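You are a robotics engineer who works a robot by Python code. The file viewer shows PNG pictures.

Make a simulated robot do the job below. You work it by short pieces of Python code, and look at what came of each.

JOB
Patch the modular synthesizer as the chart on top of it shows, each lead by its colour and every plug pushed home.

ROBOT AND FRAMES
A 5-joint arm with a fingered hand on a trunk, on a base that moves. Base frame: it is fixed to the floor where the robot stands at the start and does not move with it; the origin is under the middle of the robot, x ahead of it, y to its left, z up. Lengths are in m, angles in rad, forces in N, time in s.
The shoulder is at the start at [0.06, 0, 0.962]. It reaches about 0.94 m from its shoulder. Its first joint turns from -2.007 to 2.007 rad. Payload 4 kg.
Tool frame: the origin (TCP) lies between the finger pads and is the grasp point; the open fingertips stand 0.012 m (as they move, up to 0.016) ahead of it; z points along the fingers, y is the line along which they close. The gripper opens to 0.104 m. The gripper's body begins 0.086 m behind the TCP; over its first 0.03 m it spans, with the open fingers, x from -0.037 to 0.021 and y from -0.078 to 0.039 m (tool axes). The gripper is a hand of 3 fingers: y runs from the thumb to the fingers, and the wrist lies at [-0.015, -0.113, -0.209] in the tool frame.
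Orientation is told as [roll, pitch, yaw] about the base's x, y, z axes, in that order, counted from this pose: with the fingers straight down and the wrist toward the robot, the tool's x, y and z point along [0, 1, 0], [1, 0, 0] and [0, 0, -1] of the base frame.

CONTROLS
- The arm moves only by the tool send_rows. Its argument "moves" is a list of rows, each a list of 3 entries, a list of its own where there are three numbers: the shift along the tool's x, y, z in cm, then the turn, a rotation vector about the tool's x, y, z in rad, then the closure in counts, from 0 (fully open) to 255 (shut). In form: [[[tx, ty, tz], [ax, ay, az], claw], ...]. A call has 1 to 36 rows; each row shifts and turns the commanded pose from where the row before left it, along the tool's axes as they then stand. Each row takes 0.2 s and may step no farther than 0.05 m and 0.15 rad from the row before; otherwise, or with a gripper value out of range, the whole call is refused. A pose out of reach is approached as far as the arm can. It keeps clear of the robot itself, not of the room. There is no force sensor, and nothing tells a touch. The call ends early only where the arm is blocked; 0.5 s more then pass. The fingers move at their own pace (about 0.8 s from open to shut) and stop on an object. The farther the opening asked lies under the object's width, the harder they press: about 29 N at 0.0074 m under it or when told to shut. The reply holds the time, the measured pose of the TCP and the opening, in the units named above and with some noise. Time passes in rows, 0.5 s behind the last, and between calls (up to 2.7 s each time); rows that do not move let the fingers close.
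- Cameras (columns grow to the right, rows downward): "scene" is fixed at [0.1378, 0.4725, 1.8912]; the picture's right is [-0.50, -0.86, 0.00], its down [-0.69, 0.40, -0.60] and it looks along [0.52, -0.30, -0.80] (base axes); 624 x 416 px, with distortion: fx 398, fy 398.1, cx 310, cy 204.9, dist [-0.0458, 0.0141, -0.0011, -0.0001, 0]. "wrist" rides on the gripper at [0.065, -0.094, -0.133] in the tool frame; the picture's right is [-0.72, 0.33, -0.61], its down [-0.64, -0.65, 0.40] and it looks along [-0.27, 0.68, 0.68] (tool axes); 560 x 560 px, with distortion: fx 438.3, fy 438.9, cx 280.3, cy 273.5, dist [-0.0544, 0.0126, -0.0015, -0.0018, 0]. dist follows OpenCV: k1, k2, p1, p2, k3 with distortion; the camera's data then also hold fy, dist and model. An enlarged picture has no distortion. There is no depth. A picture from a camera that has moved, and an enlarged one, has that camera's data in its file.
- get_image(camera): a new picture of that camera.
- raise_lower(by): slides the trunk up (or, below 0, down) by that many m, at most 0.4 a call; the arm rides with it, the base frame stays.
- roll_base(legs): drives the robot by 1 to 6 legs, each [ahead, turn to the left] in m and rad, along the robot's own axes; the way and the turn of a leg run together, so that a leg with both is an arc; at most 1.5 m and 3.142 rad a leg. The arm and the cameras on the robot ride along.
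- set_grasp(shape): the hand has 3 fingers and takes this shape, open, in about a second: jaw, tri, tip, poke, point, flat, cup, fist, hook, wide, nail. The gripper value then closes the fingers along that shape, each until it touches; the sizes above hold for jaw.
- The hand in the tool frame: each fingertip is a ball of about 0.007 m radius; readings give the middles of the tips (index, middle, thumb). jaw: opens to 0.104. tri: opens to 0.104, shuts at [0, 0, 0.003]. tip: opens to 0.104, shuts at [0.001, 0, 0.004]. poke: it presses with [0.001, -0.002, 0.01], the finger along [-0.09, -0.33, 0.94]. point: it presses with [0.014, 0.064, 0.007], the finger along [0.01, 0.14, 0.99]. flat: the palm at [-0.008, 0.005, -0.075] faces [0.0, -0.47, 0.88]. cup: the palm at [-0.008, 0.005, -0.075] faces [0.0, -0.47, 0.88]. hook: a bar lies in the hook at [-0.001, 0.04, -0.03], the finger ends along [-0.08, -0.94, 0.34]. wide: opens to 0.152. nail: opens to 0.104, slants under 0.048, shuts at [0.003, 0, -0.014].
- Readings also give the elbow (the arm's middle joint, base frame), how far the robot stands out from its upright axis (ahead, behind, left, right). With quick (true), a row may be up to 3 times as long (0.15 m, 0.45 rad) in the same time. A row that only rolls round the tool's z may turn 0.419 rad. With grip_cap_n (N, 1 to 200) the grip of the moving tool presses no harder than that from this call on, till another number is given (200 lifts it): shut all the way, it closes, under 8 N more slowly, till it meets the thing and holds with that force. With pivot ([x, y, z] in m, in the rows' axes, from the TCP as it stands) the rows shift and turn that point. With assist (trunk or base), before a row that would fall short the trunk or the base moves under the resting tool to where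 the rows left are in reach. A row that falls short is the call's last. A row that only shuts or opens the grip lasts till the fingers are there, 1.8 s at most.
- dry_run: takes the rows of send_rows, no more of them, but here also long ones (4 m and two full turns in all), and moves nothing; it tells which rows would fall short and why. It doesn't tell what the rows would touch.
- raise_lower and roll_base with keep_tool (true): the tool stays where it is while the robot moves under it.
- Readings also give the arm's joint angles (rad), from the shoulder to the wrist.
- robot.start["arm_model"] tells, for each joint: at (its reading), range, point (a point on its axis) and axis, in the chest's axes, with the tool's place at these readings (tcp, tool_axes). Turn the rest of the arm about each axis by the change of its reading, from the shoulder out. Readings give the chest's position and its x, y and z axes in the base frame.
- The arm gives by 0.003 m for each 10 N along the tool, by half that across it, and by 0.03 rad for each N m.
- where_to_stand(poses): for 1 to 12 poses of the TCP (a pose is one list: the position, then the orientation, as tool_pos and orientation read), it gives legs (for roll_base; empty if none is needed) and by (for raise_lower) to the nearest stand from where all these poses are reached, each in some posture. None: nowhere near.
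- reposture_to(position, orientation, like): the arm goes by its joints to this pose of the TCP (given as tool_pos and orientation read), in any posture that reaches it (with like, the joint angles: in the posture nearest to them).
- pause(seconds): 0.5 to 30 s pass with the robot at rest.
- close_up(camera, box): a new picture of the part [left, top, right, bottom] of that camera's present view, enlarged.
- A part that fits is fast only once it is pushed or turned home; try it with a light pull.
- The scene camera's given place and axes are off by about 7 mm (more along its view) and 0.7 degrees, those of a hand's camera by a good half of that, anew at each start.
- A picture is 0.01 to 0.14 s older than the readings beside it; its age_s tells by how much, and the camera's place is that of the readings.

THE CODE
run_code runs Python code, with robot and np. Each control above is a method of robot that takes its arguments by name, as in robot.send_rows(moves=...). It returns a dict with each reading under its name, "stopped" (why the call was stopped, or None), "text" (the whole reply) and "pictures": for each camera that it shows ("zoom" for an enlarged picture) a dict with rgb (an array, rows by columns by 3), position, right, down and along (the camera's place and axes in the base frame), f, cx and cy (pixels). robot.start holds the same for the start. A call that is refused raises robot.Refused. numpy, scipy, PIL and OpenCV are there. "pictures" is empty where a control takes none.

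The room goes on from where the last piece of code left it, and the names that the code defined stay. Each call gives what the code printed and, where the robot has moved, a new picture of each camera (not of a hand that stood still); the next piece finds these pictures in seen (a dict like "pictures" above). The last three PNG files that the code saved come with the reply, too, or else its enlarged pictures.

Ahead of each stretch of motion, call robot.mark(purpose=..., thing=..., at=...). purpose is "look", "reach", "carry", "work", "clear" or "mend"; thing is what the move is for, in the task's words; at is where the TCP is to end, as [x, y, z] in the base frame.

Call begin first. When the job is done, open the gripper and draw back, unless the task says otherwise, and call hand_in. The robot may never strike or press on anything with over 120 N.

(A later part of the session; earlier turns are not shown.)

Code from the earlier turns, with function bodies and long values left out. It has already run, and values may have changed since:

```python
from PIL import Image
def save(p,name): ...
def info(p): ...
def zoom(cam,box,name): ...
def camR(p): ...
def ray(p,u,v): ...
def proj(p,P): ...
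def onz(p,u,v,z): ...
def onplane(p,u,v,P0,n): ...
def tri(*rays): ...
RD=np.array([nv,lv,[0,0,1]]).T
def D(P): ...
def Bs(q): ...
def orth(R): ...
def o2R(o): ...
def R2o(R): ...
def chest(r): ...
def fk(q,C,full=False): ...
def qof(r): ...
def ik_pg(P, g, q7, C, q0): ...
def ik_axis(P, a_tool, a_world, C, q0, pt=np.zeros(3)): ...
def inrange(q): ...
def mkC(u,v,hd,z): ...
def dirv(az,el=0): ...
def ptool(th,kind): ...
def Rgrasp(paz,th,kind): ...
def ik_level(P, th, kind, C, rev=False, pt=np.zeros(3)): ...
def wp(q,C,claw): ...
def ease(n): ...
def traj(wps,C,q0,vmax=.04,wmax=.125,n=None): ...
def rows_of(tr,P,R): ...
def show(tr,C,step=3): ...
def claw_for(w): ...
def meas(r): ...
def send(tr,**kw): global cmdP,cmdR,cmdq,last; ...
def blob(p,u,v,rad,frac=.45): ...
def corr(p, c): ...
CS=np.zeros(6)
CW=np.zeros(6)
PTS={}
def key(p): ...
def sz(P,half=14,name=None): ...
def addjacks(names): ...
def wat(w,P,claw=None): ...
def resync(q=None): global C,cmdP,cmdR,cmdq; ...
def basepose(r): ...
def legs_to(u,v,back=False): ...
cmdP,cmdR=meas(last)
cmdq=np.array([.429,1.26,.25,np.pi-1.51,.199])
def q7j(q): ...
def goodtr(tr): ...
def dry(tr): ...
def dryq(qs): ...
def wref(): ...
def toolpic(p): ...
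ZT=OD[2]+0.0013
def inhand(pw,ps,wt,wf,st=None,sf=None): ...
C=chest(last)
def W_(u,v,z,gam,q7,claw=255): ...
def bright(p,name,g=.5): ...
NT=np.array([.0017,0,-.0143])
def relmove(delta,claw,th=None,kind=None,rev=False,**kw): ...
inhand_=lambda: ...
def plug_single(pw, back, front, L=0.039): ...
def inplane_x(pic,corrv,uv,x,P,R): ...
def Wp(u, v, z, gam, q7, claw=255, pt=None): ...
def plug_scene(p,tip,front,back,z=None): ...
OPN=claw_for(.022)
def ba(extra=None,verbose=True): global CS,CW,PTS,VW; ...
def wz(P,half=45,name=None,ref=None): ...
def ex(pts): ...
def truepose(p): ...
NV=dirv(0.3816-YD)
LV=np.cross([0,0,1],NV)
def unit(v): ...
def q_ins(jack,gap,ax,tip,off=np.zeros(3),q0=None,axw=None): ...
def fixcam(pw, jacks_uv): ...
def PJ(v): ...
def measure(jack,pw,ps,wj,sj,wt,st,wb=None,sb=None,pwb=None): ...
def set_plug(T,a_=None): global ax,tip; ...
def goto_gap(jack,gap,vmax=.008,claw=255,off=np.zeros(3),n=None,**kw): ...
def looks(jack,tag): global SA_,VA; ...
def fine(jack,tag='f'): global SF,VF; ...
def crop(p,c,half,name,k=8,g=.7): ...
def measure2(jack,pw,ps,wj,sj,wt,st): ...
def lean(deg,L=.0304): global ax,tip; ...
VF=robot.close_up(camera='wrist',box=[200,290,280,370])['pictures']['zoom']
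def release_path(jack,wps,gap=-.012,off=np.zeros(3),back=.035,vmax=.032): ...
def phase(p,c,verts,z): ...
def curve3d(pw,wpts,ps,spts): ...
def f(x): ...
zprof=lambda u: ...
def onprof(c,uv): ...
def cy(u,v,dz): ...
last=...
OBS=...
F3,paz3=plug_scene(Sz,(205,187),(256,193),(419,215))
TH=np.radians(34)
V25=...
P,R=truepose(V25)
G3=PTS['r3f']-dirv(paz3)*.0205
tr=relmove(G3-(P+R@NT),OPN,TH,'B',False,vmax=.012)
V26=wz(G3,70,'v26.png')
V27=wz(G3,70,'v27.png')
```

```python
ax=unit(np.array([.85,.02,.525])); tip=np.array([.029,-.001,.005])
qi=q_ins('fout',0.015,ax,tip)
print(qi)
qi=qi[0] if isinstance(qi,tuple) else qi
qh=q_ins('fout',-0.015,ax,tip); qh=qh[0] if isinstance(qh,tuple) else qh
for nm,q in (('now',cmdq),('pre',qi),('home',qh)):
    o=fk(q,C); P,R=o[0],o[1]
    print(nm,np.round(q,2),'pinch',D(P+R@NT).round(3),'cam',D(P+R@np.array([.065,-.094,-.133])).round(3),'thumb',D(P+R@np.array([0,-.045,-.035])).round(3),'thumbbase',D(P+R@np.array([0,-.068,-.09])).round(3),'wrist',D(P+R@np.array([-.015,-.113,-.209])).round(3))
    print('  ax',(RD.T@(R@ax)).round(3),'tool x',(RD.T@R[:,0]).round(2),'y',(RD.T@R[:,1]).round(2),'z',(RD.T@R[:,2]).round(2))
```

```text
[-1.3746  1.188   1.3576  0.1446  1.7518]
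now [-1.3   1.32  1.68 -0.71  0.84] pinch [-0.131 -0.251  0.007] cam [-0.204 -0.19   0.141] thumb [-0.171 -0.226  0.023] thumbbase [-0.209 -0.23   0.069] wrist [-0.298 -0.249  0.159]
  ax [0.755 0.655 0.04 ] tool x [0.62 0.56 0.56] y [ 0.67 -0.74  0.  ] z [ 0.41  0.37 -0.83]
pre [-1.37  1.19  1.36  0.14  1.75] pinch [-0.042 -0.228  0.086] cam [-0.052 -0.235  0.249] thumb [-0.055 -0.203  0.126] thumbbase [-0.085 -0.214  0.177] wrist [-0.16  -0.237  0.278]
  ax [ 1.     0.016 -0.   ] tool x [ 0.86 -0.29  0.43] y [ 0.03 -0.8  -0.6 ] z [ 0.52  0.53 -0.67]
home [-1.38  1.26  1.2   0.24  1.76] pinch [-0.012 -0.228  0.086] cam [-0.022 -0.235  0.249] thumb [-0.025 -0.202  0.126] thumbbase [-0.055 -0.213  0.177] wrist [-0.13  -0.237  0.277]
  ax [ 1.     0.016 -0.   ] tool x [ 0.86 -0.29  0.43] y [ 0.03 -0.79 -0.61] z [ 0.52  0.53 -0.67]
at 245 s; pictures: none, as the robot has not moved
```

```python
w0=wp(cmdq,C,255)
w1=wat(w0,cmdP+np.array([0,0,.025]))
w2=wp(qi,C,255)
tr=traj([w0,w1,w2],C,cmdq,vmax=.022,wmax=.11)
print(len(tr),goodtr(tr)); show(tr,C,2); dry(tr)
```

```text
14 True
tcp [-0.126  -0.2464  0.0099] wrist [-0.2982 -0.249   0.1749] cam [-0.2043 -0.1904  0.1565] q [-1.3   1.28  1.71 -0.7   0.84] 255
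tcp [-0.1192 -0.2444  0.0435] wrist [-0.2882 -0.2491  0.2117] cam [-0.1922 -0.1935  0.1946] q [-1.31  1.18  1.76 -0.62  0.91] 255
tcp [-0.0998 -0.2387  0.0615] wrist [-0.2598 -0.2485  0.2381] cam [-0.1583 -0.203   0.2229] q [-1.32  1.14  1.71 -0.44  1.11] 255
tcp [-0.0803 -0.233   0.0696] wrist [-0.2306 -0.2465  0.2544] cam [-0.1246 -0.2131  0.2381] q [-1.34  1.13  1.62 -0.26  1.3 ] 255
tcp [-0.0606 -0.2273  0.0737] wrist [-0.2003 -0.243   0.2665] cam [-0.0916 -0.2231  0.2463] q [-1.35  1.15  1.52 -0.08  1.5 ] 255
tcp [-0.0435 -0.2223  0.0752] wrist [-0.1731 -0.2387  0.2747] cam [-0.064  -0.2313  0.2491] q [-1.37  1.17  1.41  0.07  1.67] 255
tcp [-0.0358 -0.22    0.0753] wrist [-0.1606 -0.2364  0.2779] cam [-0.0521 -0.2347  0.2493] q [-1.37  1.19  1.36  0.14  1.75] 255
every row is in reach
at 245 s; pictures: scene, wrist
```

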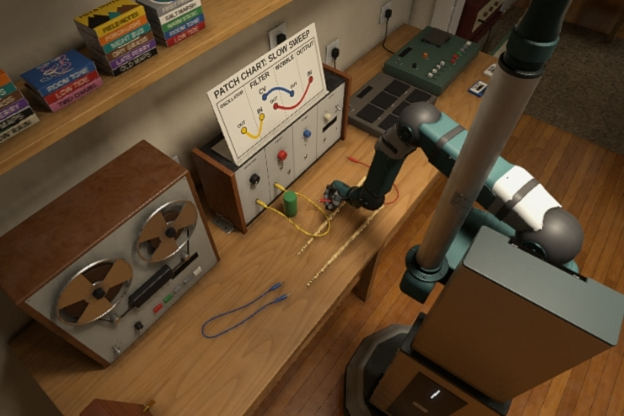

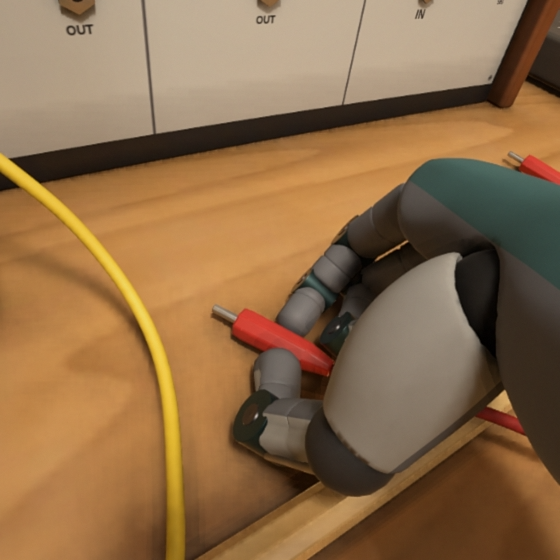

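```python
robot.mark(purpose='carry',thing='red plug to FILTER OUT',at=[float(x) for x in tr[-1][0]])
send([(cmdP,cmdR,255,cmdq)]*3+list(tr),grip_cap_n=12)
looks('fout','a')
VB=zoom('wrist',[190,270,350,430],'vb.png'); bright(VB,'vb.png',.7)
```

```text
stopped None t 248.9 tcp [-0.0366 -0.2223  0.0763] err mm [-0.8 -2.2  1. ] rot [-0.001 -0.002 -0.002] open 0.0067
at 249 s; pictures: scene, wrist, aw.png, as.png, vb.png
```

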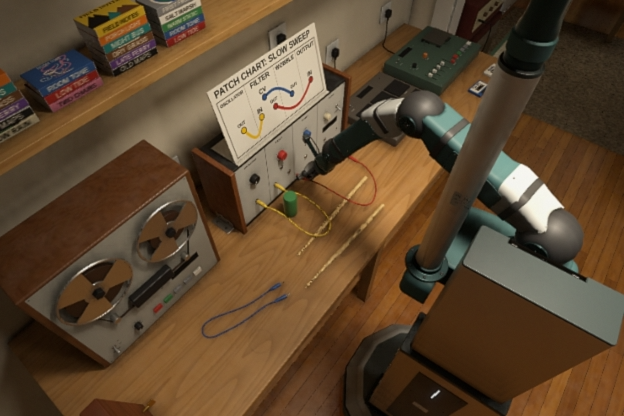

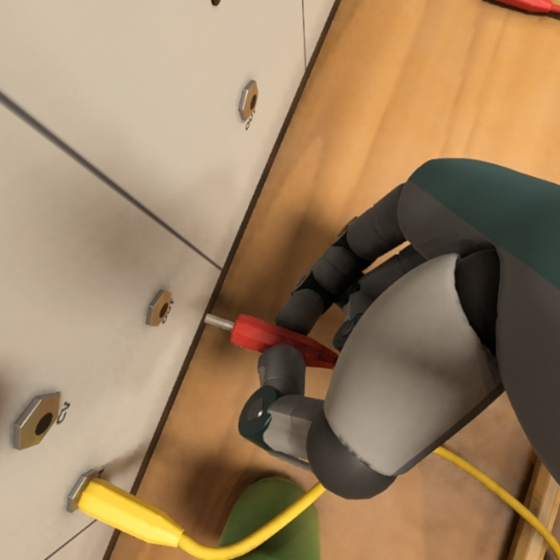

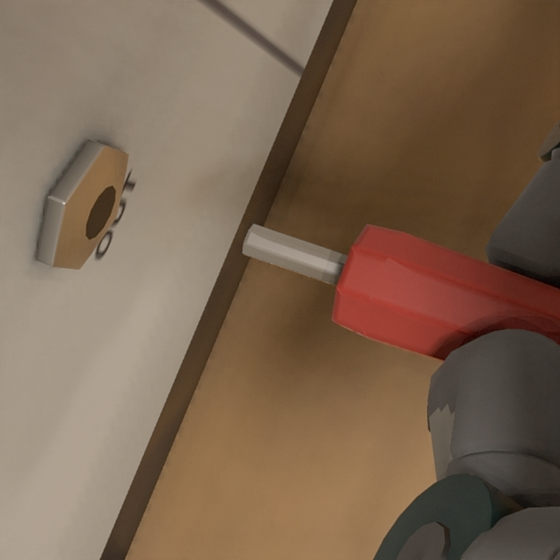

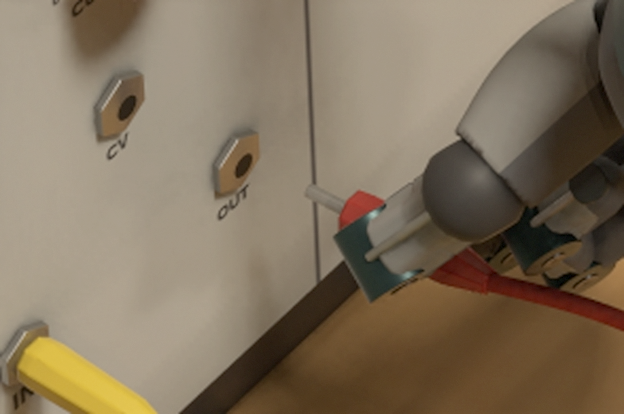

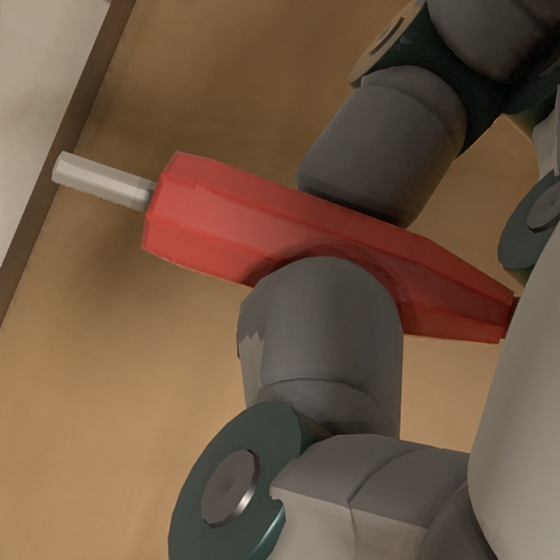

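```python
crop(SA_,(308,190),30,'c1.png')
T,a_=measure('fout',VA,SA_,(101,212),(244,165),(249,240),(308,190),(510,320),(490,284),VB)
```

```text
crop origin 278 160 k 8
hole px [100.2 212.3] [243.  165.4] shifts mm [-0.8 -1.2 -0.5] [0.1 0.  0. ]
tip - hole (in,left,up) mm [-16.47  -3.18   0.31] miss [0.0001, 0.0001]
len 0.0502 [0.0001, 0.0001] axis (in,left,up) [ 0.9982  0.0546 -0.026 ] in tool [ 0.8216 -0.0061  0.57  ] theta 34.8
tip in tool [ 0.0285 -0.0015  0.0047] pinch along -0.0326 off [ 0.0007 -0.0002 -0.0011]
at 249 s; pictures: c1.png
```

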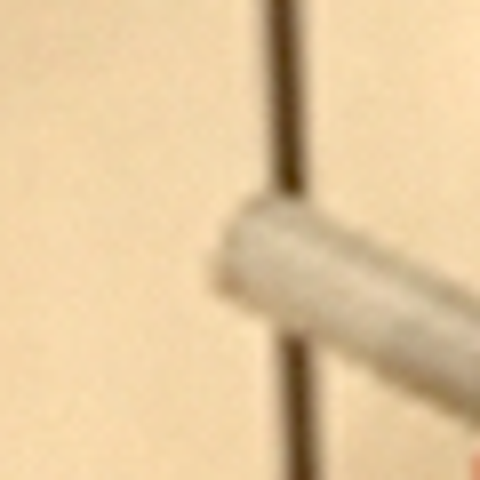

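```python
set_plug(T,a_)
for g in (0.0025,-0.017):
    q=q_ins('fout',g,ax,tip); o=fk(q,C); P,R=o[0],o[1]
    print(g,np.round(q,2),'cam',PJ(P+R@np.array([.065,-.094,-.133])-PTS['fout']))
robot.mark(purpose='carry',thing='red plug to FILTER OUT',at=[float(x) for x in fk(q_ins('fout',0.0025,ax,tip),C)[0]])
goto_gap('fout',0.0025,vmax=.006)
fine('fout')
```

```text
0.0025 [-1.39  1.22  1.31  0.14  1.83] cam [-0.0493 -0.0083  0.1627]
-0.017 [-1.39  1.26  1.2   0.21  1.83] cam [-0.0298 -0.0086  0.1626]
stopped None t 250.2 tcp [-0.0218 -0.2165  0.0748] err mm [-0.6 -1.6  0.1] rot [ 0.001  0.001 -0.003] open 0.0067
[[0.0032, 0.009, -0.0146], [-0.0091, -0.0012, -0.0584], [0.0017, -0.0121, -0.0153]]
hole pred [195.685  249.6372] [295.7991 196.9448]
at 250 s; pictures: scene, wrist, fw.png, fs.png
```

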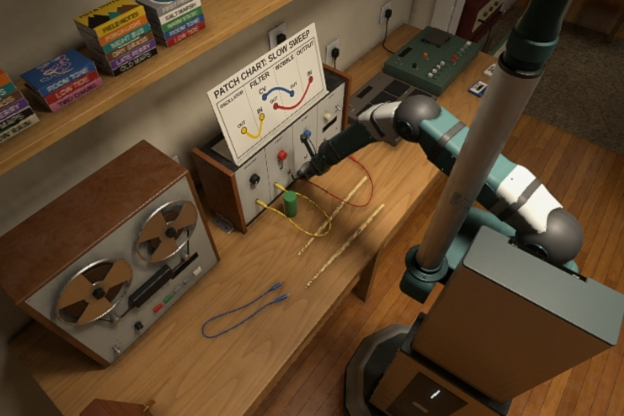

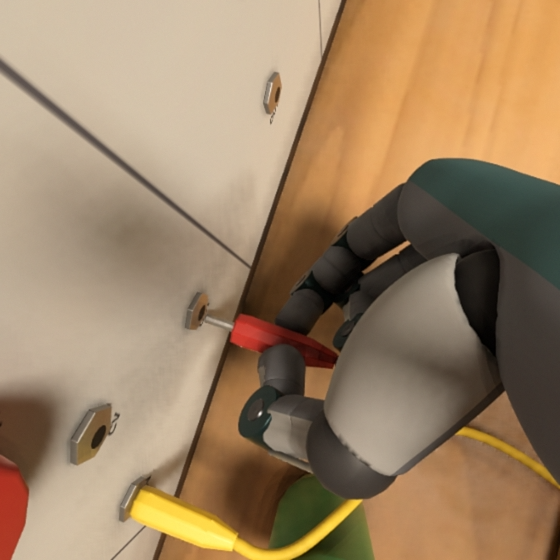

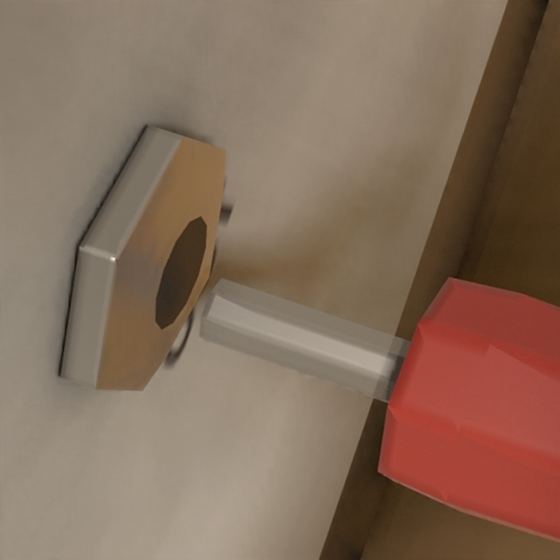

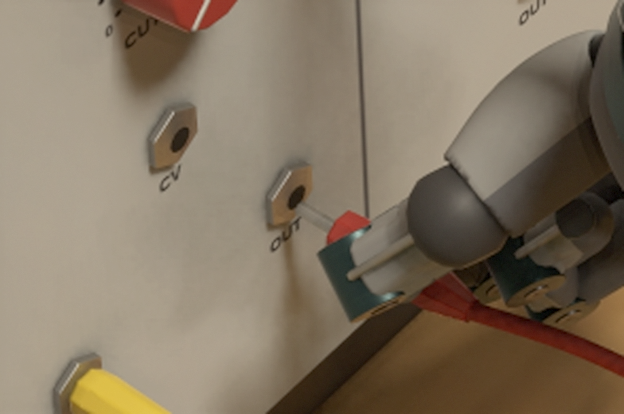

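```python
m=crop(SF,(302,204),25,'c1.png',k=12)
```

```text
crop origin 277 179 k 12
at 250 s; pictures: c1.png
```

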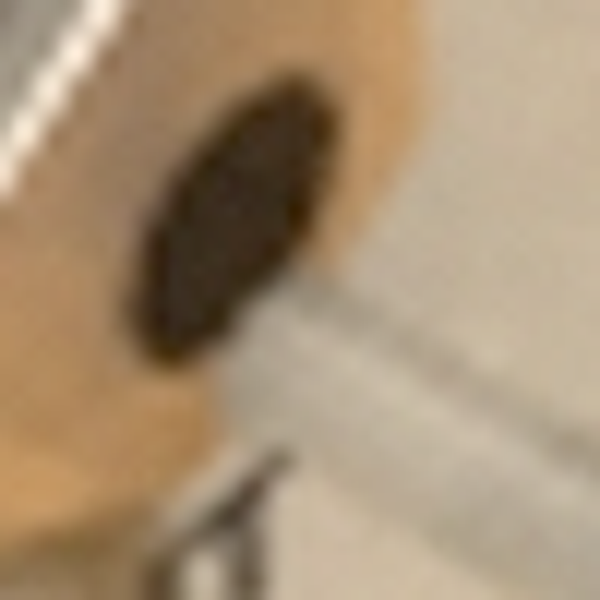

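```python
T=measure2('fout',VF,SF,(181,273),m(235,220),(212,307),m(270,342))
```

```text
tip - hole (in,left,up) mm [-1.91  1.25 -1.02] miss [0.0, 0.0]
at 250 s; pictures: none, as the robot has not moved
```

```python
set_plug(T)
qa=q_ins('fout',0.0008,ax,tip); qb=q_ins('fout',-0.006,ax,tip,q0=qa)
tra=traj([wp(cmdq,C,255),wp(qa,C,255)],C,cmdq,n=2)
trb=traj([wp(qa,C,255),wp(qb,C,255)],C,qa,n=3)
robot.mark(purpose='work',thing='red plug into FILTER OUT',at=[float(x) for x in fk(q_ins('fout',-0.012,ax,tip),C)[0]])
send(list(tra)+list(trb))
fine('fout')
```

```text
stopped None t 251.5 tcp [-0.0126 -0.2181  0.0779] err mm [ 0.6 -2.   2.2] rot [-0.001  0.001 -0.004] open 0.0067
hole pred [194.1495 249.4159] [295.7991 196.9448]
at 252 s; pictures: scene, wrist, fw.png, fs.png
```

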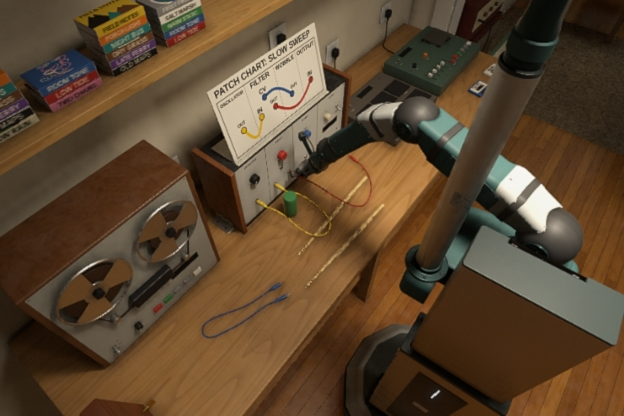

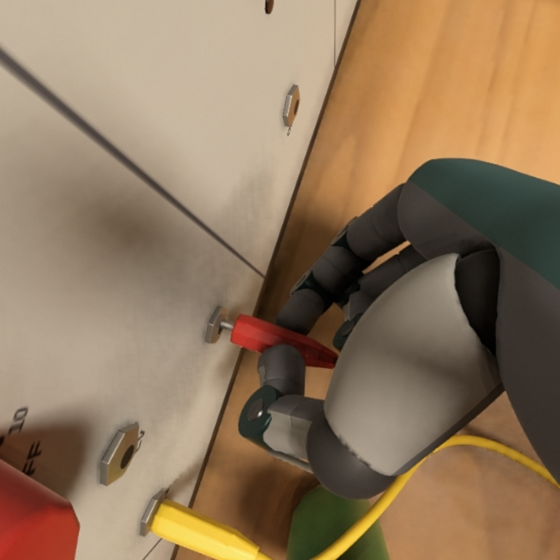

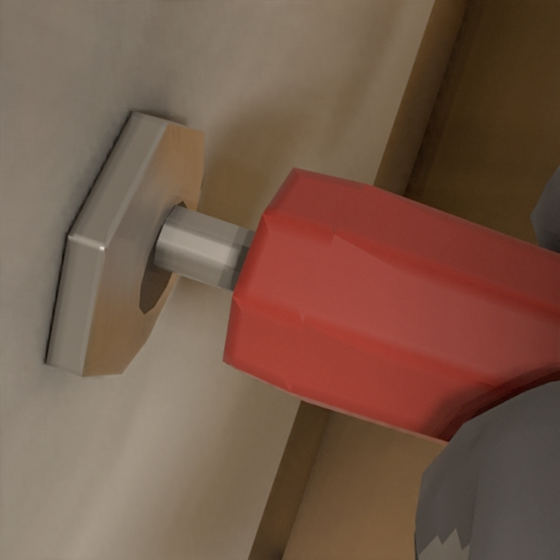

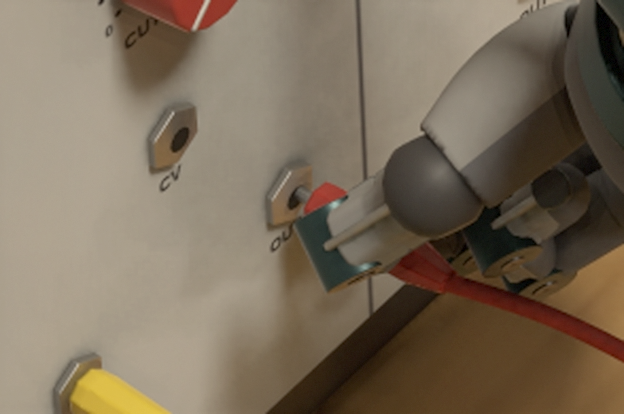

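```python
OFF=LV*0.0006+np.array([0,0,-.001])
goto_gap('fout',-0.017,vmax=.004,off=OFF)
VH=zoom('wrist',[200,290,280,370],'vh.png'); bright(VH,'vh.png',.7)
SH=sz(PTS['fout']-NV*.01,14,'sh.png')
```

```text
stopped None t 252.8 tcp [-0.0065 -0.2176  0.0742] err mm [-4.2 -2.4 -0.5] rot [-0.003  0.001 -0.004] open 0.0068
[[0.0032, 0.009, -0.0146], [-0.0088, -0.0022, -0.0589], [0.0011, -0.0124, -0.0165]]
at 253 s; pictures: scene, wrist, vh.png, sh.png
```

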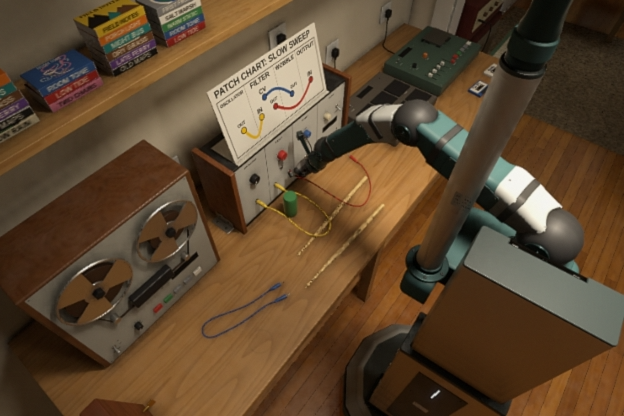

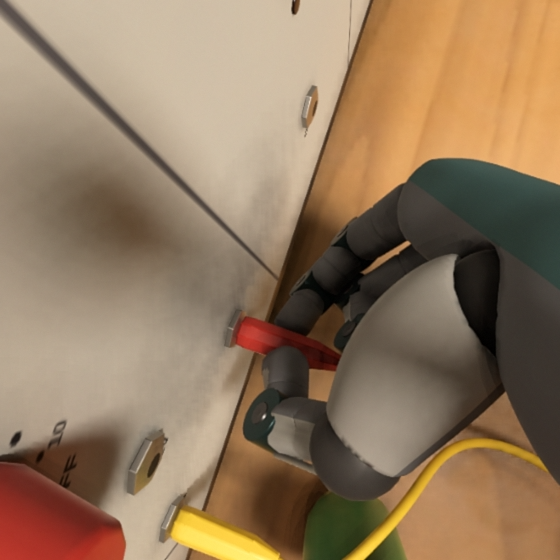

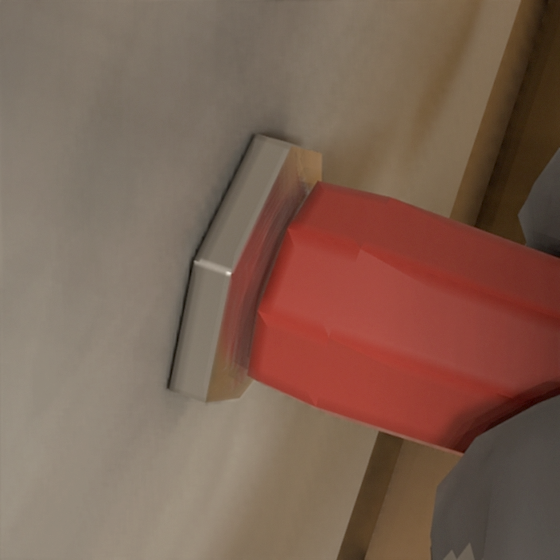

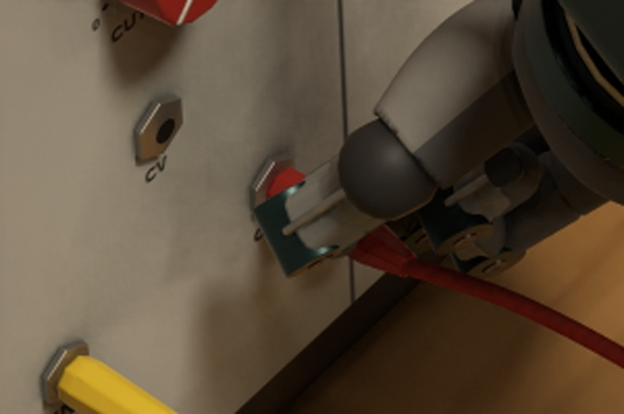

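```python
robot.mark(purpose='work',thing='light pull on red plug in FILTER OUT',at=[float(x) for x in fk(q_ins('fout',-0.0098,ax,tip,OFF),C)[0]])
goto_gap('fout',-0.0098,vmax=.004,off=OFF)
VH2=zoom('wrist',[200,290,280,370],'vh.png'); bright(VH2,'vh.png',.7)
S28=sz(Bs([-.09,-.47,.007]),26,'s28.png')
```

```text
stopped None t 253.7 tcp [-0.0069 -0.2178  0.0754] err mm [ 2.6 -2.4  0.7] rot [-0.003  0.002 -0.003] open 0.0057
[[0.0032, 0.009, -0.0146], [-0.0088, -0.0022, -0.0589], [0.0023, -0.0112, -0.0159]]
at 254 s; pictures: scene, wrist, vh.png, s28.png
```

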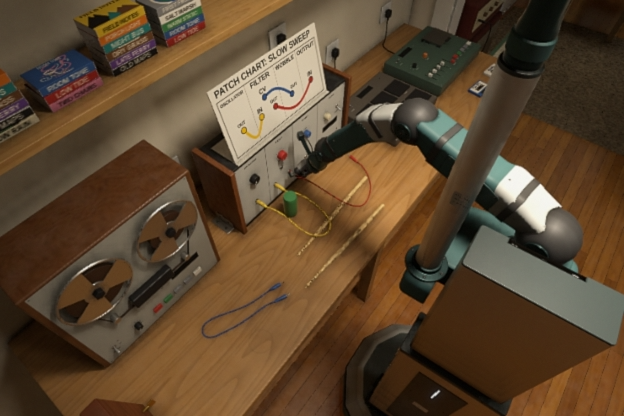

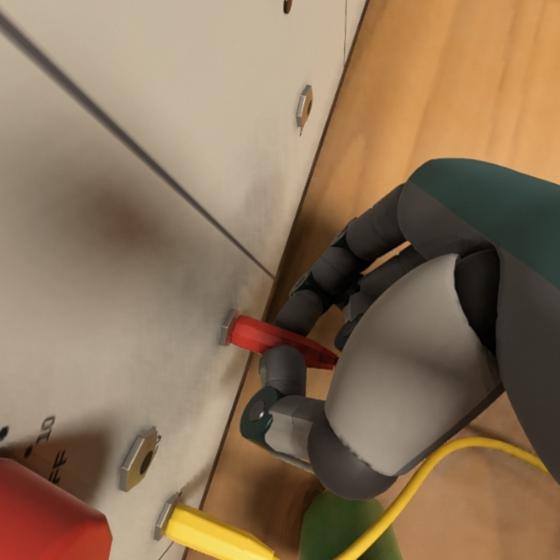

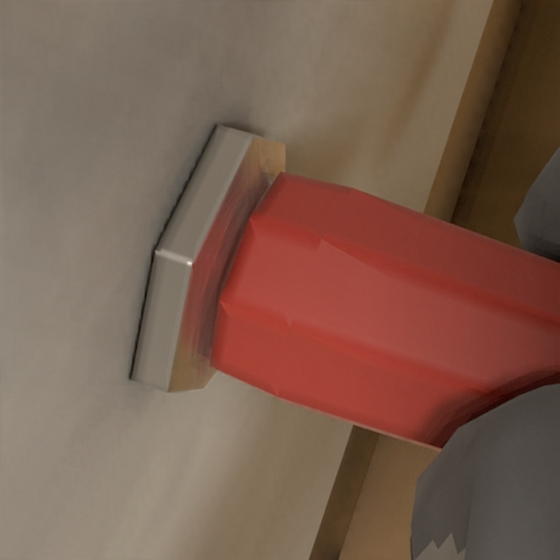

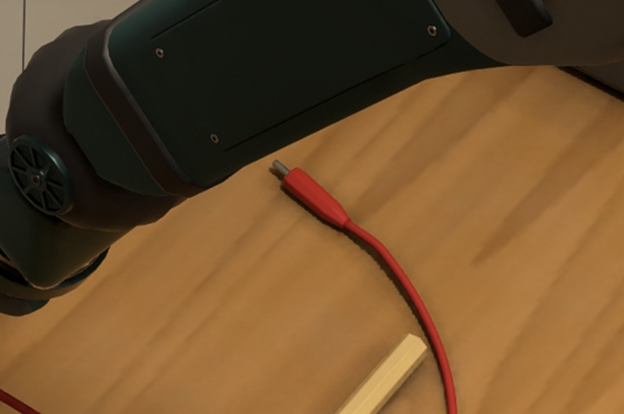

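```python
F4,paz4=plug_scene(S28,(275,163),(290,177),(347,224))
print(D(F4),np.degrees(paz4))
G4=F4-dirv(paz4)*.0205; G4[2]=ZT+.0053
for th in (20,26,32,34):
    q,pz,e=ik_level(G4,np.radians(th),'B',C,False,pt=NT)
    print(th,np.round(q,2),np.degrees(pz),e)
print(TH)
qo=q_ins('oin',0.015,unit(np.array([.85,.02,.525])),np.array([.029,-.001,.005])); print(qo)
qo2=q_ins('oin',-0.015,unit(np.array([.85,.02,.525])),np.array([.029,-.001,.005])); print(qo2)
for q in (qo,qo2):
    o=fk(q,C); P,R=o[0],o[1]
    print('cam',D(P+R@np.array([.065,-.094,-.133])).round(3), 'wrist',D(P+R@np.array([-.015,-.113,-.209])).round(3))
```

```text
tip [-0.0597 -0.4827  0.0068] front [-0.0706 -0.4797  0.0068] back [-0.1092 -0.4717  0.0068] az -12.5 len 0.0507
[-0.0706 -0.4797  0.0068] -12.501895680504877
20 [-1.    1.44  1.15 -0.17  0.54] 36.87647479357698 1.3009165815155272e-11
26 [-1.    1.44  1.19 -0.26  0.68] 30.963149854561937 1.481501433834253e-10
32 [-1.    1.45  1.22 -0.36  0.8 ] 25.951508716050878 1.338144443634681e-09
34 [-1.    1.46  1.23 -0.39  0.84] 24.471054402920746 2.518624098175759e-09
0.5934119456780721
[-1.0918  1.3083  1.0806  0.2588  1.4348]
[-1.1086  1.4027  0.8721  0.3769  1.4539]
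cam [-0.049 -0.41   0.249] wrist [-0.158 -0.408  0.277]
cam [-0.019 -0.411  0.249] wrist [-0.128 -0.409  0.277]
at 254 s; pictures: none, as the robot has not moved
```

```python
print(type(C), C)
bp=basepose(last); print(bp)
import copy
def Cshift(s,dz=0):
    hd=dirv(bp[2]) if len(bp)==3 else dirv(bp[1])
    C2=copy.deepcopy(C)
    return (C2[0]-hd*s+np.array([0,0,dz]),C2[1])
ax0=unit(np.array([.825,0,.565])); tip0=np.array([.0285,-.0015,.0047])
Ck=C
for s in (0,.1,.15,.2,.25,.3):
  for dz in (0,-.1,-.2):
    C2=Cshift(s,dz)
    q,pz,e=ik_level(G4,np.radians(34),'B',C2,False,pt=NT)
    C=C2
    try:
        qo2=q_ins('oin',-0.015,ax0,tip0,q0=np.array([-1,1.4,.9,.3,1.3]))
        o=fk(qo2,C); P,R=o[0],o[1]
        print(s,dz,np.round(q,2),round(np.degrees(pz),1),round(e,4),'| ins',np.round(qo2,2),'cam',D(P+R@np.array([.065,-.094,-.133])).round(3))
    except Exception as ee: print(s,dz,np.round(q,2),round(np.degrees(pz),1),round(e,4),'ins fail',ee)
    C=Ck
```

```text
<class 'tuple'> (array([ 0.2373, -0.0708,  1.2583]), array([[ 0.4215,  0.9068,  0.0003],
       [-0.9068,  0.4215,  0.0001],
       [-0.    , -0.0003,  1.    ]]))
(np.float64(-0.7184946793901649), np.float64(-0.10717240298268509), np.float64(-1.5050400389023328))
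0 0 [-1.    1.46  1.23 -0.39  0.84] 24.5 0.0 | ins [-1.11  1.39  0.91  0.33  1.5 ] cam [-0.023 -0.412  0.247]
0 -0.1 [-1.    1.18  1.46 -0.35  0.84] 24.5 0.0 | ins [-1.11  1.16  1.07  0.4   1.5 ] cam [-0.023 -0.412  0.247]
0 -0.2 [-1.    0.94  1.58 -0.23  0.84] 24.5 0.0 | ins [-1.11  0.98  1.11  0.54  1.5 ] cam [-0.023 -0.412  0.247]
0.1 0 [-0.88  1.59  0.89 -0.18  0.84] 18.1 0.0 ins fail (array([-0.9962,  1.734 ,  0.2149,  0.6438,  1.3699]), np.float64(0.0004238324970208373))
0.1 -0.1 [-0.88  1.3   1.17 -0.18  0.84] 18.1 0.0 | ins [-1.    1.35  0.69  0.56  1.37] cam [-0.024 -0.4    0.246]
0.1 -0.2 [-0.88  1.07  1.31 -0.09  0.84] 18.1 0.0 | ins [-1.    1.17  0.75  0.67  1.37] cam [-0.024 -0.4    0.246]
0.15 0 [-0.83  1.73  0.57 -0.01  0.84] 15.2 0.0 ins fail (array([-0.9426,  1.746 ,  0.2148,  0.5429,  1.2972]), np.float64(0.019429020382440057))
0.15 -0.1 [-0.83  1.39  0.97 -0.06  0.84] 15.2 0.0 ins fail (array([-0.9442,  1.5925,  0.2148,  0.752 ,  1.3068]), np.float64(0.003556924002470862))
0.15 -0.2 [-0.83  1.15  1.13  0.01  0.84] 15.2 0.0 ins fail (array([-0.9446,  1.4001,  0.3048,  0.8698,  1.3092]), np.float64(2.5790352045021575e-11))
0.2 0 [-0.79  1.9   0.21  0.15  0.85] 12.3 0.0176 ins fail (array([-0.8916,  1.7586,  0.2148,  0.435 ,  1.2178]), np.float64(0.04041506708034351))
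0.2 -0.1 [-0.79  1.53  0.66  0.1   0.84] 12.6 0.0 ins fail (array([-0.8937,  1.6112,  0.2148,  0.628 ,  1.2297]), np.float64(0.022659927175422718))
0.2 -0.2 [-0.79  1.27  0.89  0.14  0.84] 12.6 0.0 ins fail (array([-0.8943,  1.4669,  0.2148,  0.7893,  1.2337]), np.float64(0.017061857306430218))
0.25 0 [-0.75  1.89  0.21  0.12  0.86] 9.6 0.0476 ins fail (array([-0.8435,  1.7705,  0.2148,  0.3253,  1.1308]), np.float64(0.06348695208226691))
0.25 -0.1 [-0.75  1.75  0.21  0.3   0.85] 9.9 0.0143 ins fail (array([-0.8456,  1.6323,  0.2148,  0.49  ,  1.1401]), np.float64(0.0435678457693418))
0.25 -0.2 [-0.75  1.48  0.46  0.35  0.84] 10.2 0.0 ins fail (array([-0.8464,  1.4925,  0.2148,  0.6418,  1.144 ]), np.float64(0.03597574145847807))
0.3 0 [-0.71  1.88  0.21  0.1   0.86] 7.1 0.0792 ins fail (array([-0.7985,  1.7802,  0.2148,  0.2199,  1.0376]), np.float64(0.08872147923235324))
0.3 -0.1 [-0.71  1.75  0.21  0.24  0.86] 7.2 0.0459 ins fail (array([-0.7999,  1.6546,  0.2148,  0.342 ,  1.0341]), np.float64(0.06653472266687946))
0.3 -0.2 [-0.71  1.62  0.21  0.4   0.86] 7.4 0.0258 ins fail (array([-0.8006,  1.5226,  0.2148,  0.4701,  1.031 ]), np.float64(0.05647496068646975))
at 254 s; pictures: none, as the robot has not moved
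```

```python
OPN3=claw_for(0.028); print(OPN,OPN3)
G4=F4-dirv(paz4)*.019; G4[2]=ZT+.0053
qh,pz,e=ik_level(G4+np.array([0,0,.04]),TH,'B',C,False,pt=NT)
qm,_,_=ik_level(Bs([-.075,-.36,.125]),TH,'B',C,False,pt=NT)
qm=qm.copy(); 
wh=wp(qh,C,OPN3)
wm=wp(0.5*(qm+q_ins('wout',0.04,ax,tip,np.array([0,0,.04]))),C,OPN3)
tr=release_path('fout',[wm,wh],gap=-.0125,off=OFF)
print(len(tr),goodtr(tr)); show(tr,C,1); dry(tr)
```

```text
201.0576923076923 186.34615384615384
16 True
tcp [-0.0068 -0.2153  0.0747] wrist [-0.1374 -0.231   0.2736] cam [-0.0282 -0.2345  0.2477] q [-1.39  1.25  1.23  0.19  1.83] 255
tcp [-0.0068 -0.2153  0.0747] wrist [-0.1374 -0.231   0.2736] cam [-0.0282 -0.2345  0.2477] q [-1.39  1.25  1.23  0.19  1.83] 196
tcp [-0.011  -0.2185  0.0797] wrist [-0.1417 -0.2335  0.2786] cam [-0.0325 -0.2375  0.2527] q [-1.38  1.23  1.26  0.18  1.83] 196
tcp [-0.0208 -0.2261  0.0912] wrist [-0.1517 -0.2395  0.2901] cam [-0.0426 -0.2448  0.2642] q [-1.37  1.18  1.33  0.16  1.83] 196
tcp [-0.031  -0.2455  0.1007] wrist [-0.1629 -0.2552  0.2991] cam [-0.0538 -0.2624  0.2738] q [-1.34  1.14  1.39  0.14  1.81] 195
tcp [-0.0397 -0.2692  0.1065] wrist [-0.1769 -0.2753  0.3015] cam [-0.0668 -0.2762  0.2796] q [-1.3   1.11  1.44  0.07  1.68] 192
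tcp [-0.0459 -0.2866  0.1094] wrist [-0.1884 -0.2897  0.3007] cam [-0.0779 -0.2824  0.2818] q [-1.27  1.1   1.48  0.    1.55] 190
tcp [-0.0518 -0.3034  0.1112] wrist [-0.1991 -0.3028  0.2988] cam [-0.0892 -0.2877  0.2818] q [-1.24  1.09  1.51 -0.07  1.41] 187
tcp [-0.0594 -0.3252  0.1121] wrist [-0.2116 -0.3188  0.2956] cam [-0.1026 -0.2969  0.2797] q [-1.21  1.08  1.54 -0.14  1.27] 186
tcp [-0.068  -0.3548  0.1078] wrist [-0.2245 -0.3399  0.2871] cam [-0.1163 -0.3144  0.2714] q [-1.16  1.09  1.55 -0.21  1.15] 186
tcp [-0.0733 -0.3831  0.0955] wrist [-0.2329 -0.3599  0.2712] cam [-0.1252 -0.3325  0.2552] q [-1.12  1.13  1.53 -0.27  1.06] 186
tcp [-0.0769 -0.4098  0.0796] wrist [-0.2387 -0.3787  0.2521] cam [-0.1313 -0.3504  0.2354] q [-1.08  1.18  1.49 -0.31  0.98] 186
tcp [-0.0795 -0.434   0.0629] wrist [-0.2428 -0.3958  0.2325] cam [-0.1356 -0.3674  0.2151] q [-1.05  1.24  1.44 -0.34  0.92] 186
tcp [-0.0814 -0.4537  0.0484] wrist [-0.2456 -0.4098  0.2156] cam [-0.1384 -0.3817  0.1977] q [-1.02  1.29  1.38 -0.36  0.88] 186
tcp [-0.0826 -0.4671  0.0382] wrist [-0.2474 -0.4193  0.2039] cam [-0.1401 -0.3915  0.1856] q [-1.    1.33  1.34 -0.37  0.85] 186
tcp [-0.0832 -0.4729  0.0338] wrist [-0.2481 -0.4234  0.1988] cam [-0.1408 -0.3958  0.1804] q [-1.    1.34  1.33 -0.38  0.84] 186
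every row is in reach
at 254 s; pictures: scene, wrist
```

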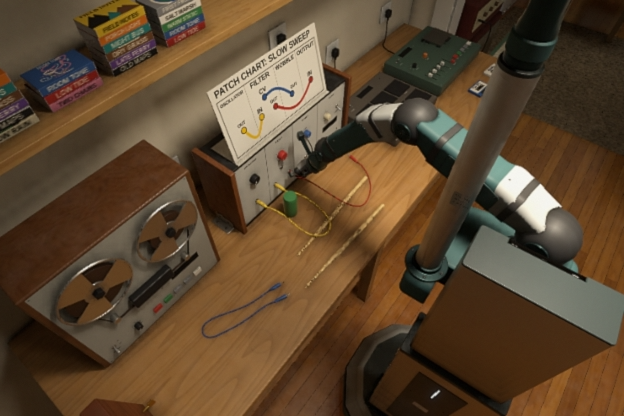

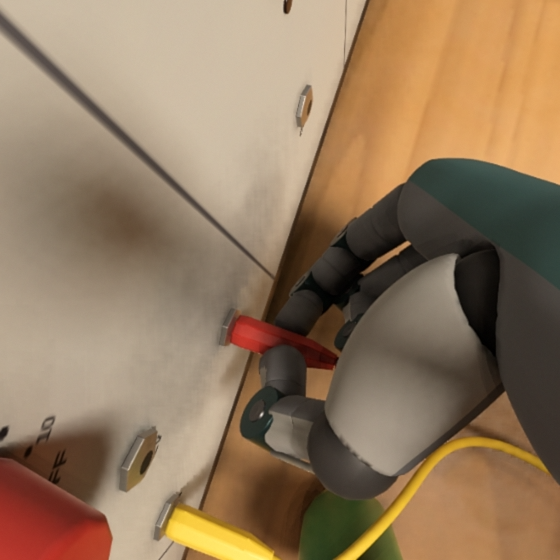

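```python
robot.mark(purpose='clear',thing='red plug in FILTER OUT',at=[float(x) for x in tr[3][0]])
send(tr[:2])
robot.mark(purpose='reach',thing='red plug for OUTPUT IN',at=[float(x) for x in tr[-1][0]])
send(tr[2:])
print(last['text'][-600:])
V29=wz(F4,60,'v29.png'); bright(V29,'v29.png',.7)
S29=sz(F4,16,'s29.png')
```

```text
stopped None t 255.2 tcp [-0.0065 -0.2183  0.0759] err mm [ 0.3 -2.9  1.2] rot [-0.003  0.002 -0.003] open 0.0236
stopped None t 258.5 tcp [-0.0846 -0.4749  0.0326] err mm [-1.5 -2.  -1.2] rot [-0.002 -0.001  0.001] open 0.0267
 [0.9616, -0.1885, 0.8326]
orientation: [0.592, -0.001, -0.779]
opening: 0.0267
shape: nail
fingertips: [[0.0025, 0.0216, -0.0131], [-0.0083, -0.003, -0.0469], [0.0019, -0.0223, -0.0154]]
joint angles: [-0.995, 1.346, 0.0, 1.326, 0.0, -0.377, 0.84]
elbow: [0.5972, -0.1739, 1.2971]
joints allow a turn about the tool's z of: [0.0, 0.0]
trunk travel left (down, up): [-0.772, 0.218]
robot x, y, heading: [0.2381, -0.072, -1.139]
stands out: [0.478, 0.286, 0.624, 0.326]
chest position: [0.2376, -0.0709, 1.2586]
chest axes: [[0.4215, -0.9068, 0.0001], [0.9068, 0.4215, -0.0003], [0.0003, 0.0002, 1.0]]
at 258 s; pictures: scene, wrist, v29.png, s29.png
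```

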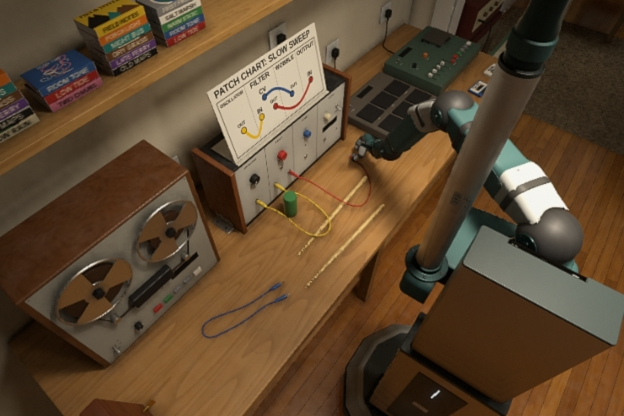

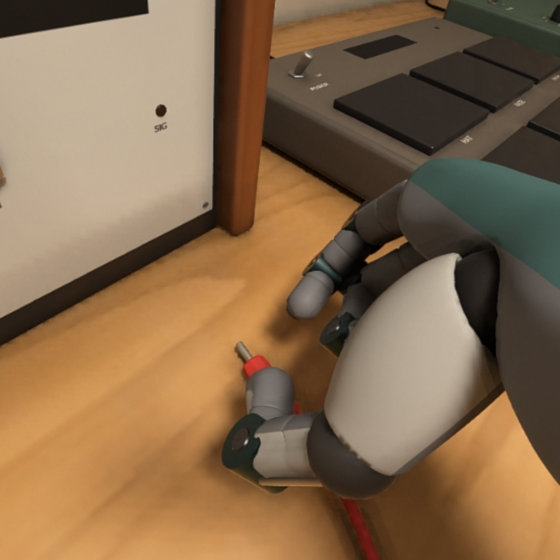

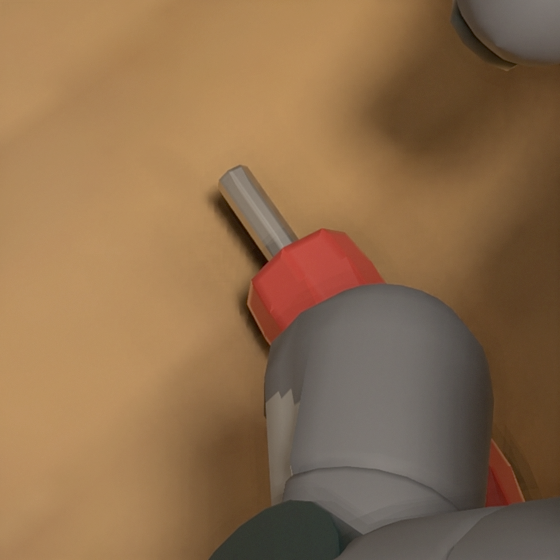

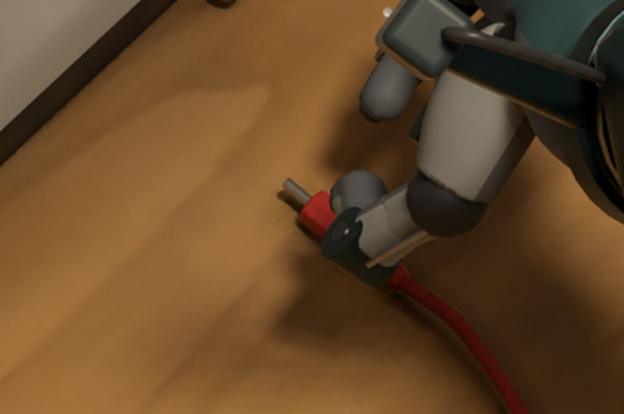

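```python
zt=ZT+.0055
pw=corr(V29,CW); ps=corr(S29,CS)
Tw=onz(pw,233,179,zt); Fw=onz(pw,295,273,zt)
Ts=onz(ps,288,183,zt); Fs=onz(ps,312,207,zt); Bk=onz(ps,406,286,zt)
print(D(Tw),D(Fw),D(Ts),D(Fs),D(Bk))
print(tri(ray(pw,233,179),ray(ps,288,183)))
Pt,Rt=toolpic(V29) if isinstance(toolpic(V29),tuple) else (None,None)
print('measured pinch',D(Pt+Rt@NT),'cmd',D(cmdP+cmdR@NT))
```

```text
[-0.0591 -0.4841  0.0068] [-0.0711 -0.4812  0.0068] [-0.0595 -0.4832  0.0068] [-0.0706 -0.4797  0.0068] [-0.1102 -0.4711  0.0068]
(array([ 0.9902, -0.1888,  0.8042]), [0.0001, 0.0001])
measured pinch [-0.0904 -0.478   0.0468] cmd [-0.0892 -0.4756  0.0466]
at 258 s; pictures: none, as the robot has not moved
```

```python
F4w=0.5*(Fw+Tw-dirv(paz4)*.012)
G4=F4w-dirv(paz4)*.019; G4[2]=ZT+.0055
d=G4-(Pt+Rt@NT); print(d.round(4))
tr=relmove(d,OPN3,TH,'B',False,vmax=.012)
print(len(tr),goodtr(tr))
robot.mark(purpose='reach',thing='red plug for OUTPUT IN',at=[float(x) for x in tr[-1][0]])
send(tr)
V30=wz(G4,70,'v30.png'); bright(V30,'v30.png',.7)
S30=sz(G4,16,'s30.png')
```

```text
[ 0.0006  0.001  -0.04  ]
5 True
stopped None t 259.7 tcp [-0.0836 -0.4739 -0.0044] err mm [-1.3 -1.8  1.8] rot [-0.003  0.001  0.001] open 0.0267
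at 260 s; pictures: scene, wrist, v30.png, s30.png
```

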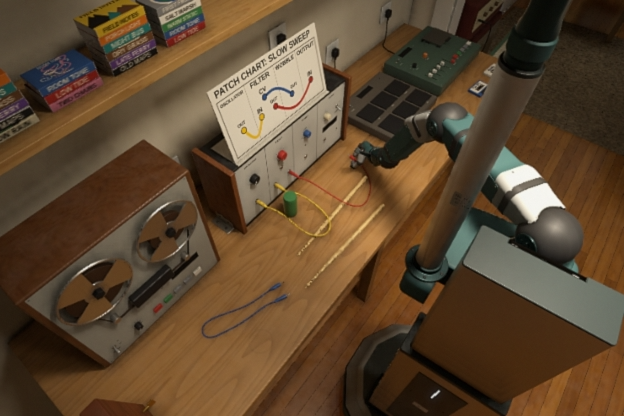

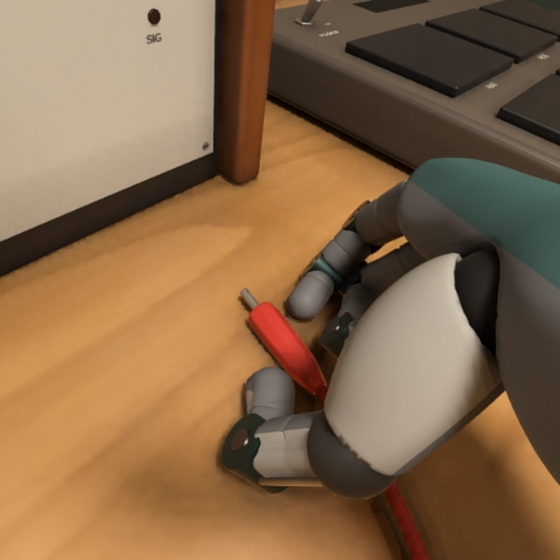

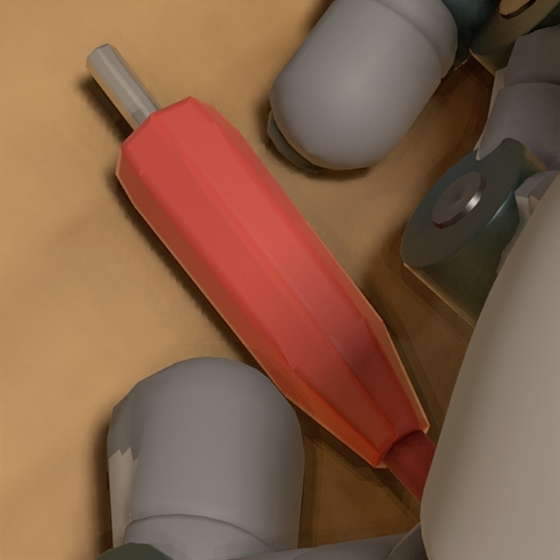

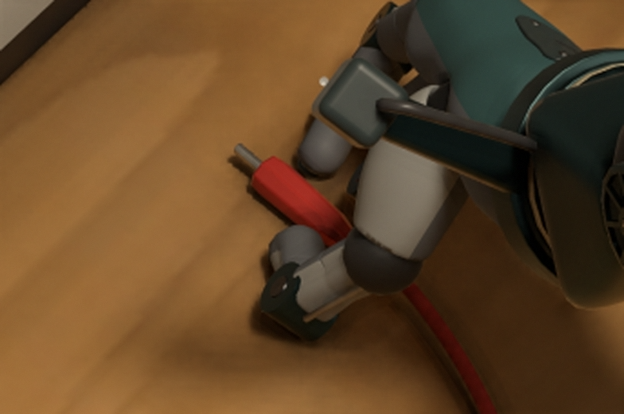

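```python
send([(cmdP,cmdR,255,cmdq)]*2,grip_cap_n=5)
V31=wz(G4,70,'v31.png'); bright(V31,'v31.png',.7)
S31=sz(G4,16,'s31.png')
```

```text
stopped None t 260.6 tcp [-0.0846 -0.4745 -0.006 ] err mm [-2.3 -2.4  0.2] rot [-0.004 -0.     0.002] open 0.0114
at 261 s; pictures: scene, wrist, v31.png, s31.png
```

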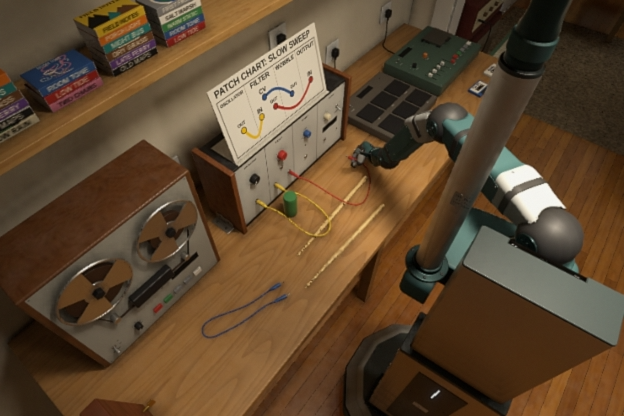

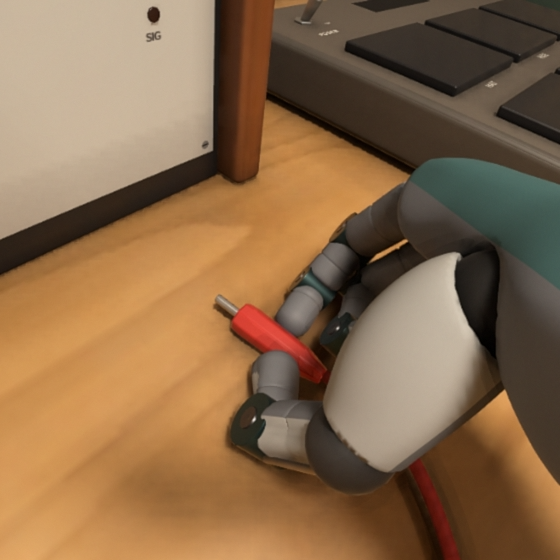

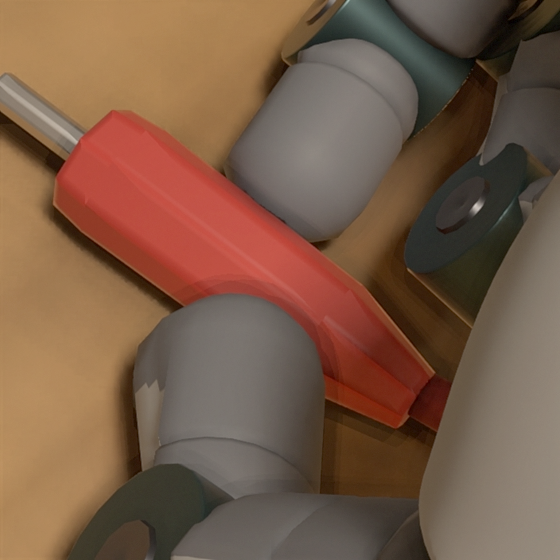

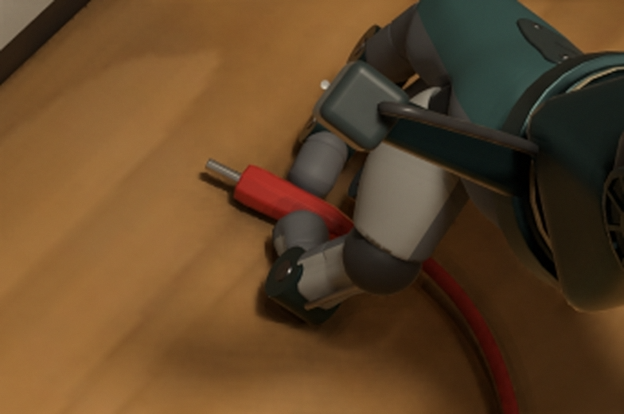

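```python
ax=ax0.copy(); tip=tip0+ax0*.001
qi=q_ins('oin',0.015,ax,tip,q0=qo)
w0=wp(cmdq,C,255); w1=wat(w0,cmdP+np.array([0,0,.025])); w2=wp(qi,C,255)
tr=traj([w0,w1,w2],C,cmdq,vmax=.02,wmax=.11)
print(len(tr),goodtr(tr)); show(tr,C,2); dry(tr)
robot.mark(purpose='carry',thing='red plug to OUTPUT IN',at=[float(x) for x in tr[-1][0]])
send([(cmdP,cmdR,255,cmdq)]*3+list(tr),grip_cap_n=12)
looks('oin','a')
VB=zoom('wrist',[190,270,350,430],'vb.png'); bright(VB,'vb.png',.7)
```

```text
11 True
tcp [-0.0823 -0.4721 -0.0009] wrist [-0.2473 -0.4229  0.1641] cam [-0.14   -0.3952  0.1457] q [-1.    1.44  1.23 -0.38  0.84] 255
tcp [-0.0817 -0.4715  0.0276] wrist [-0.2464 -0.4228  0.1931] cam [-0.139  -0.3954  0.1748] q [-1.    1.36  1.31 -0.37  0.85] 255
tcp [-0.0695 -0.4589  0.0561] wrist [-0.2272 -0.4195  0.2306] cam [-0.1181 -0.3992  0.2137] q [-1.02  1.29  1.31 -0.23  1.01] 255
tcp [-0.0545 -0.4434  0.0684] wrist [-0.2024 -0.4142  0.2531] cam [-0.0921 -0.4042  0.2351] q [-1.05  1.27  1.26 -0.05  1.2 ] 255
tcp [-0.04   -0.4284  0.073 ] wrist [-0.177  -0.4077  0.2671] cam [-0.0669 -0.4087  0.2452] q [-1.08  1.29  1.17  0.12  1.39] 255
tcp [-0.0327 -0.4208  0.0735] wrist [-0.1636 -0.4039  0.2721] cam [-0.0543 -0.4106  0.2473] q [-1.09  1.3   1.11  0.21  1.48] 255
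every row is in reach
stopped None t 264.0 tcp [-0.0347 -0.4238  0.073 ] err mm [-2.1 -3.  -0.5] rot [-0.001 -0.     0.   ] open 0.0068
at 264 s; pictures: scene, wrist, aw.png, as.png, vb.png
```

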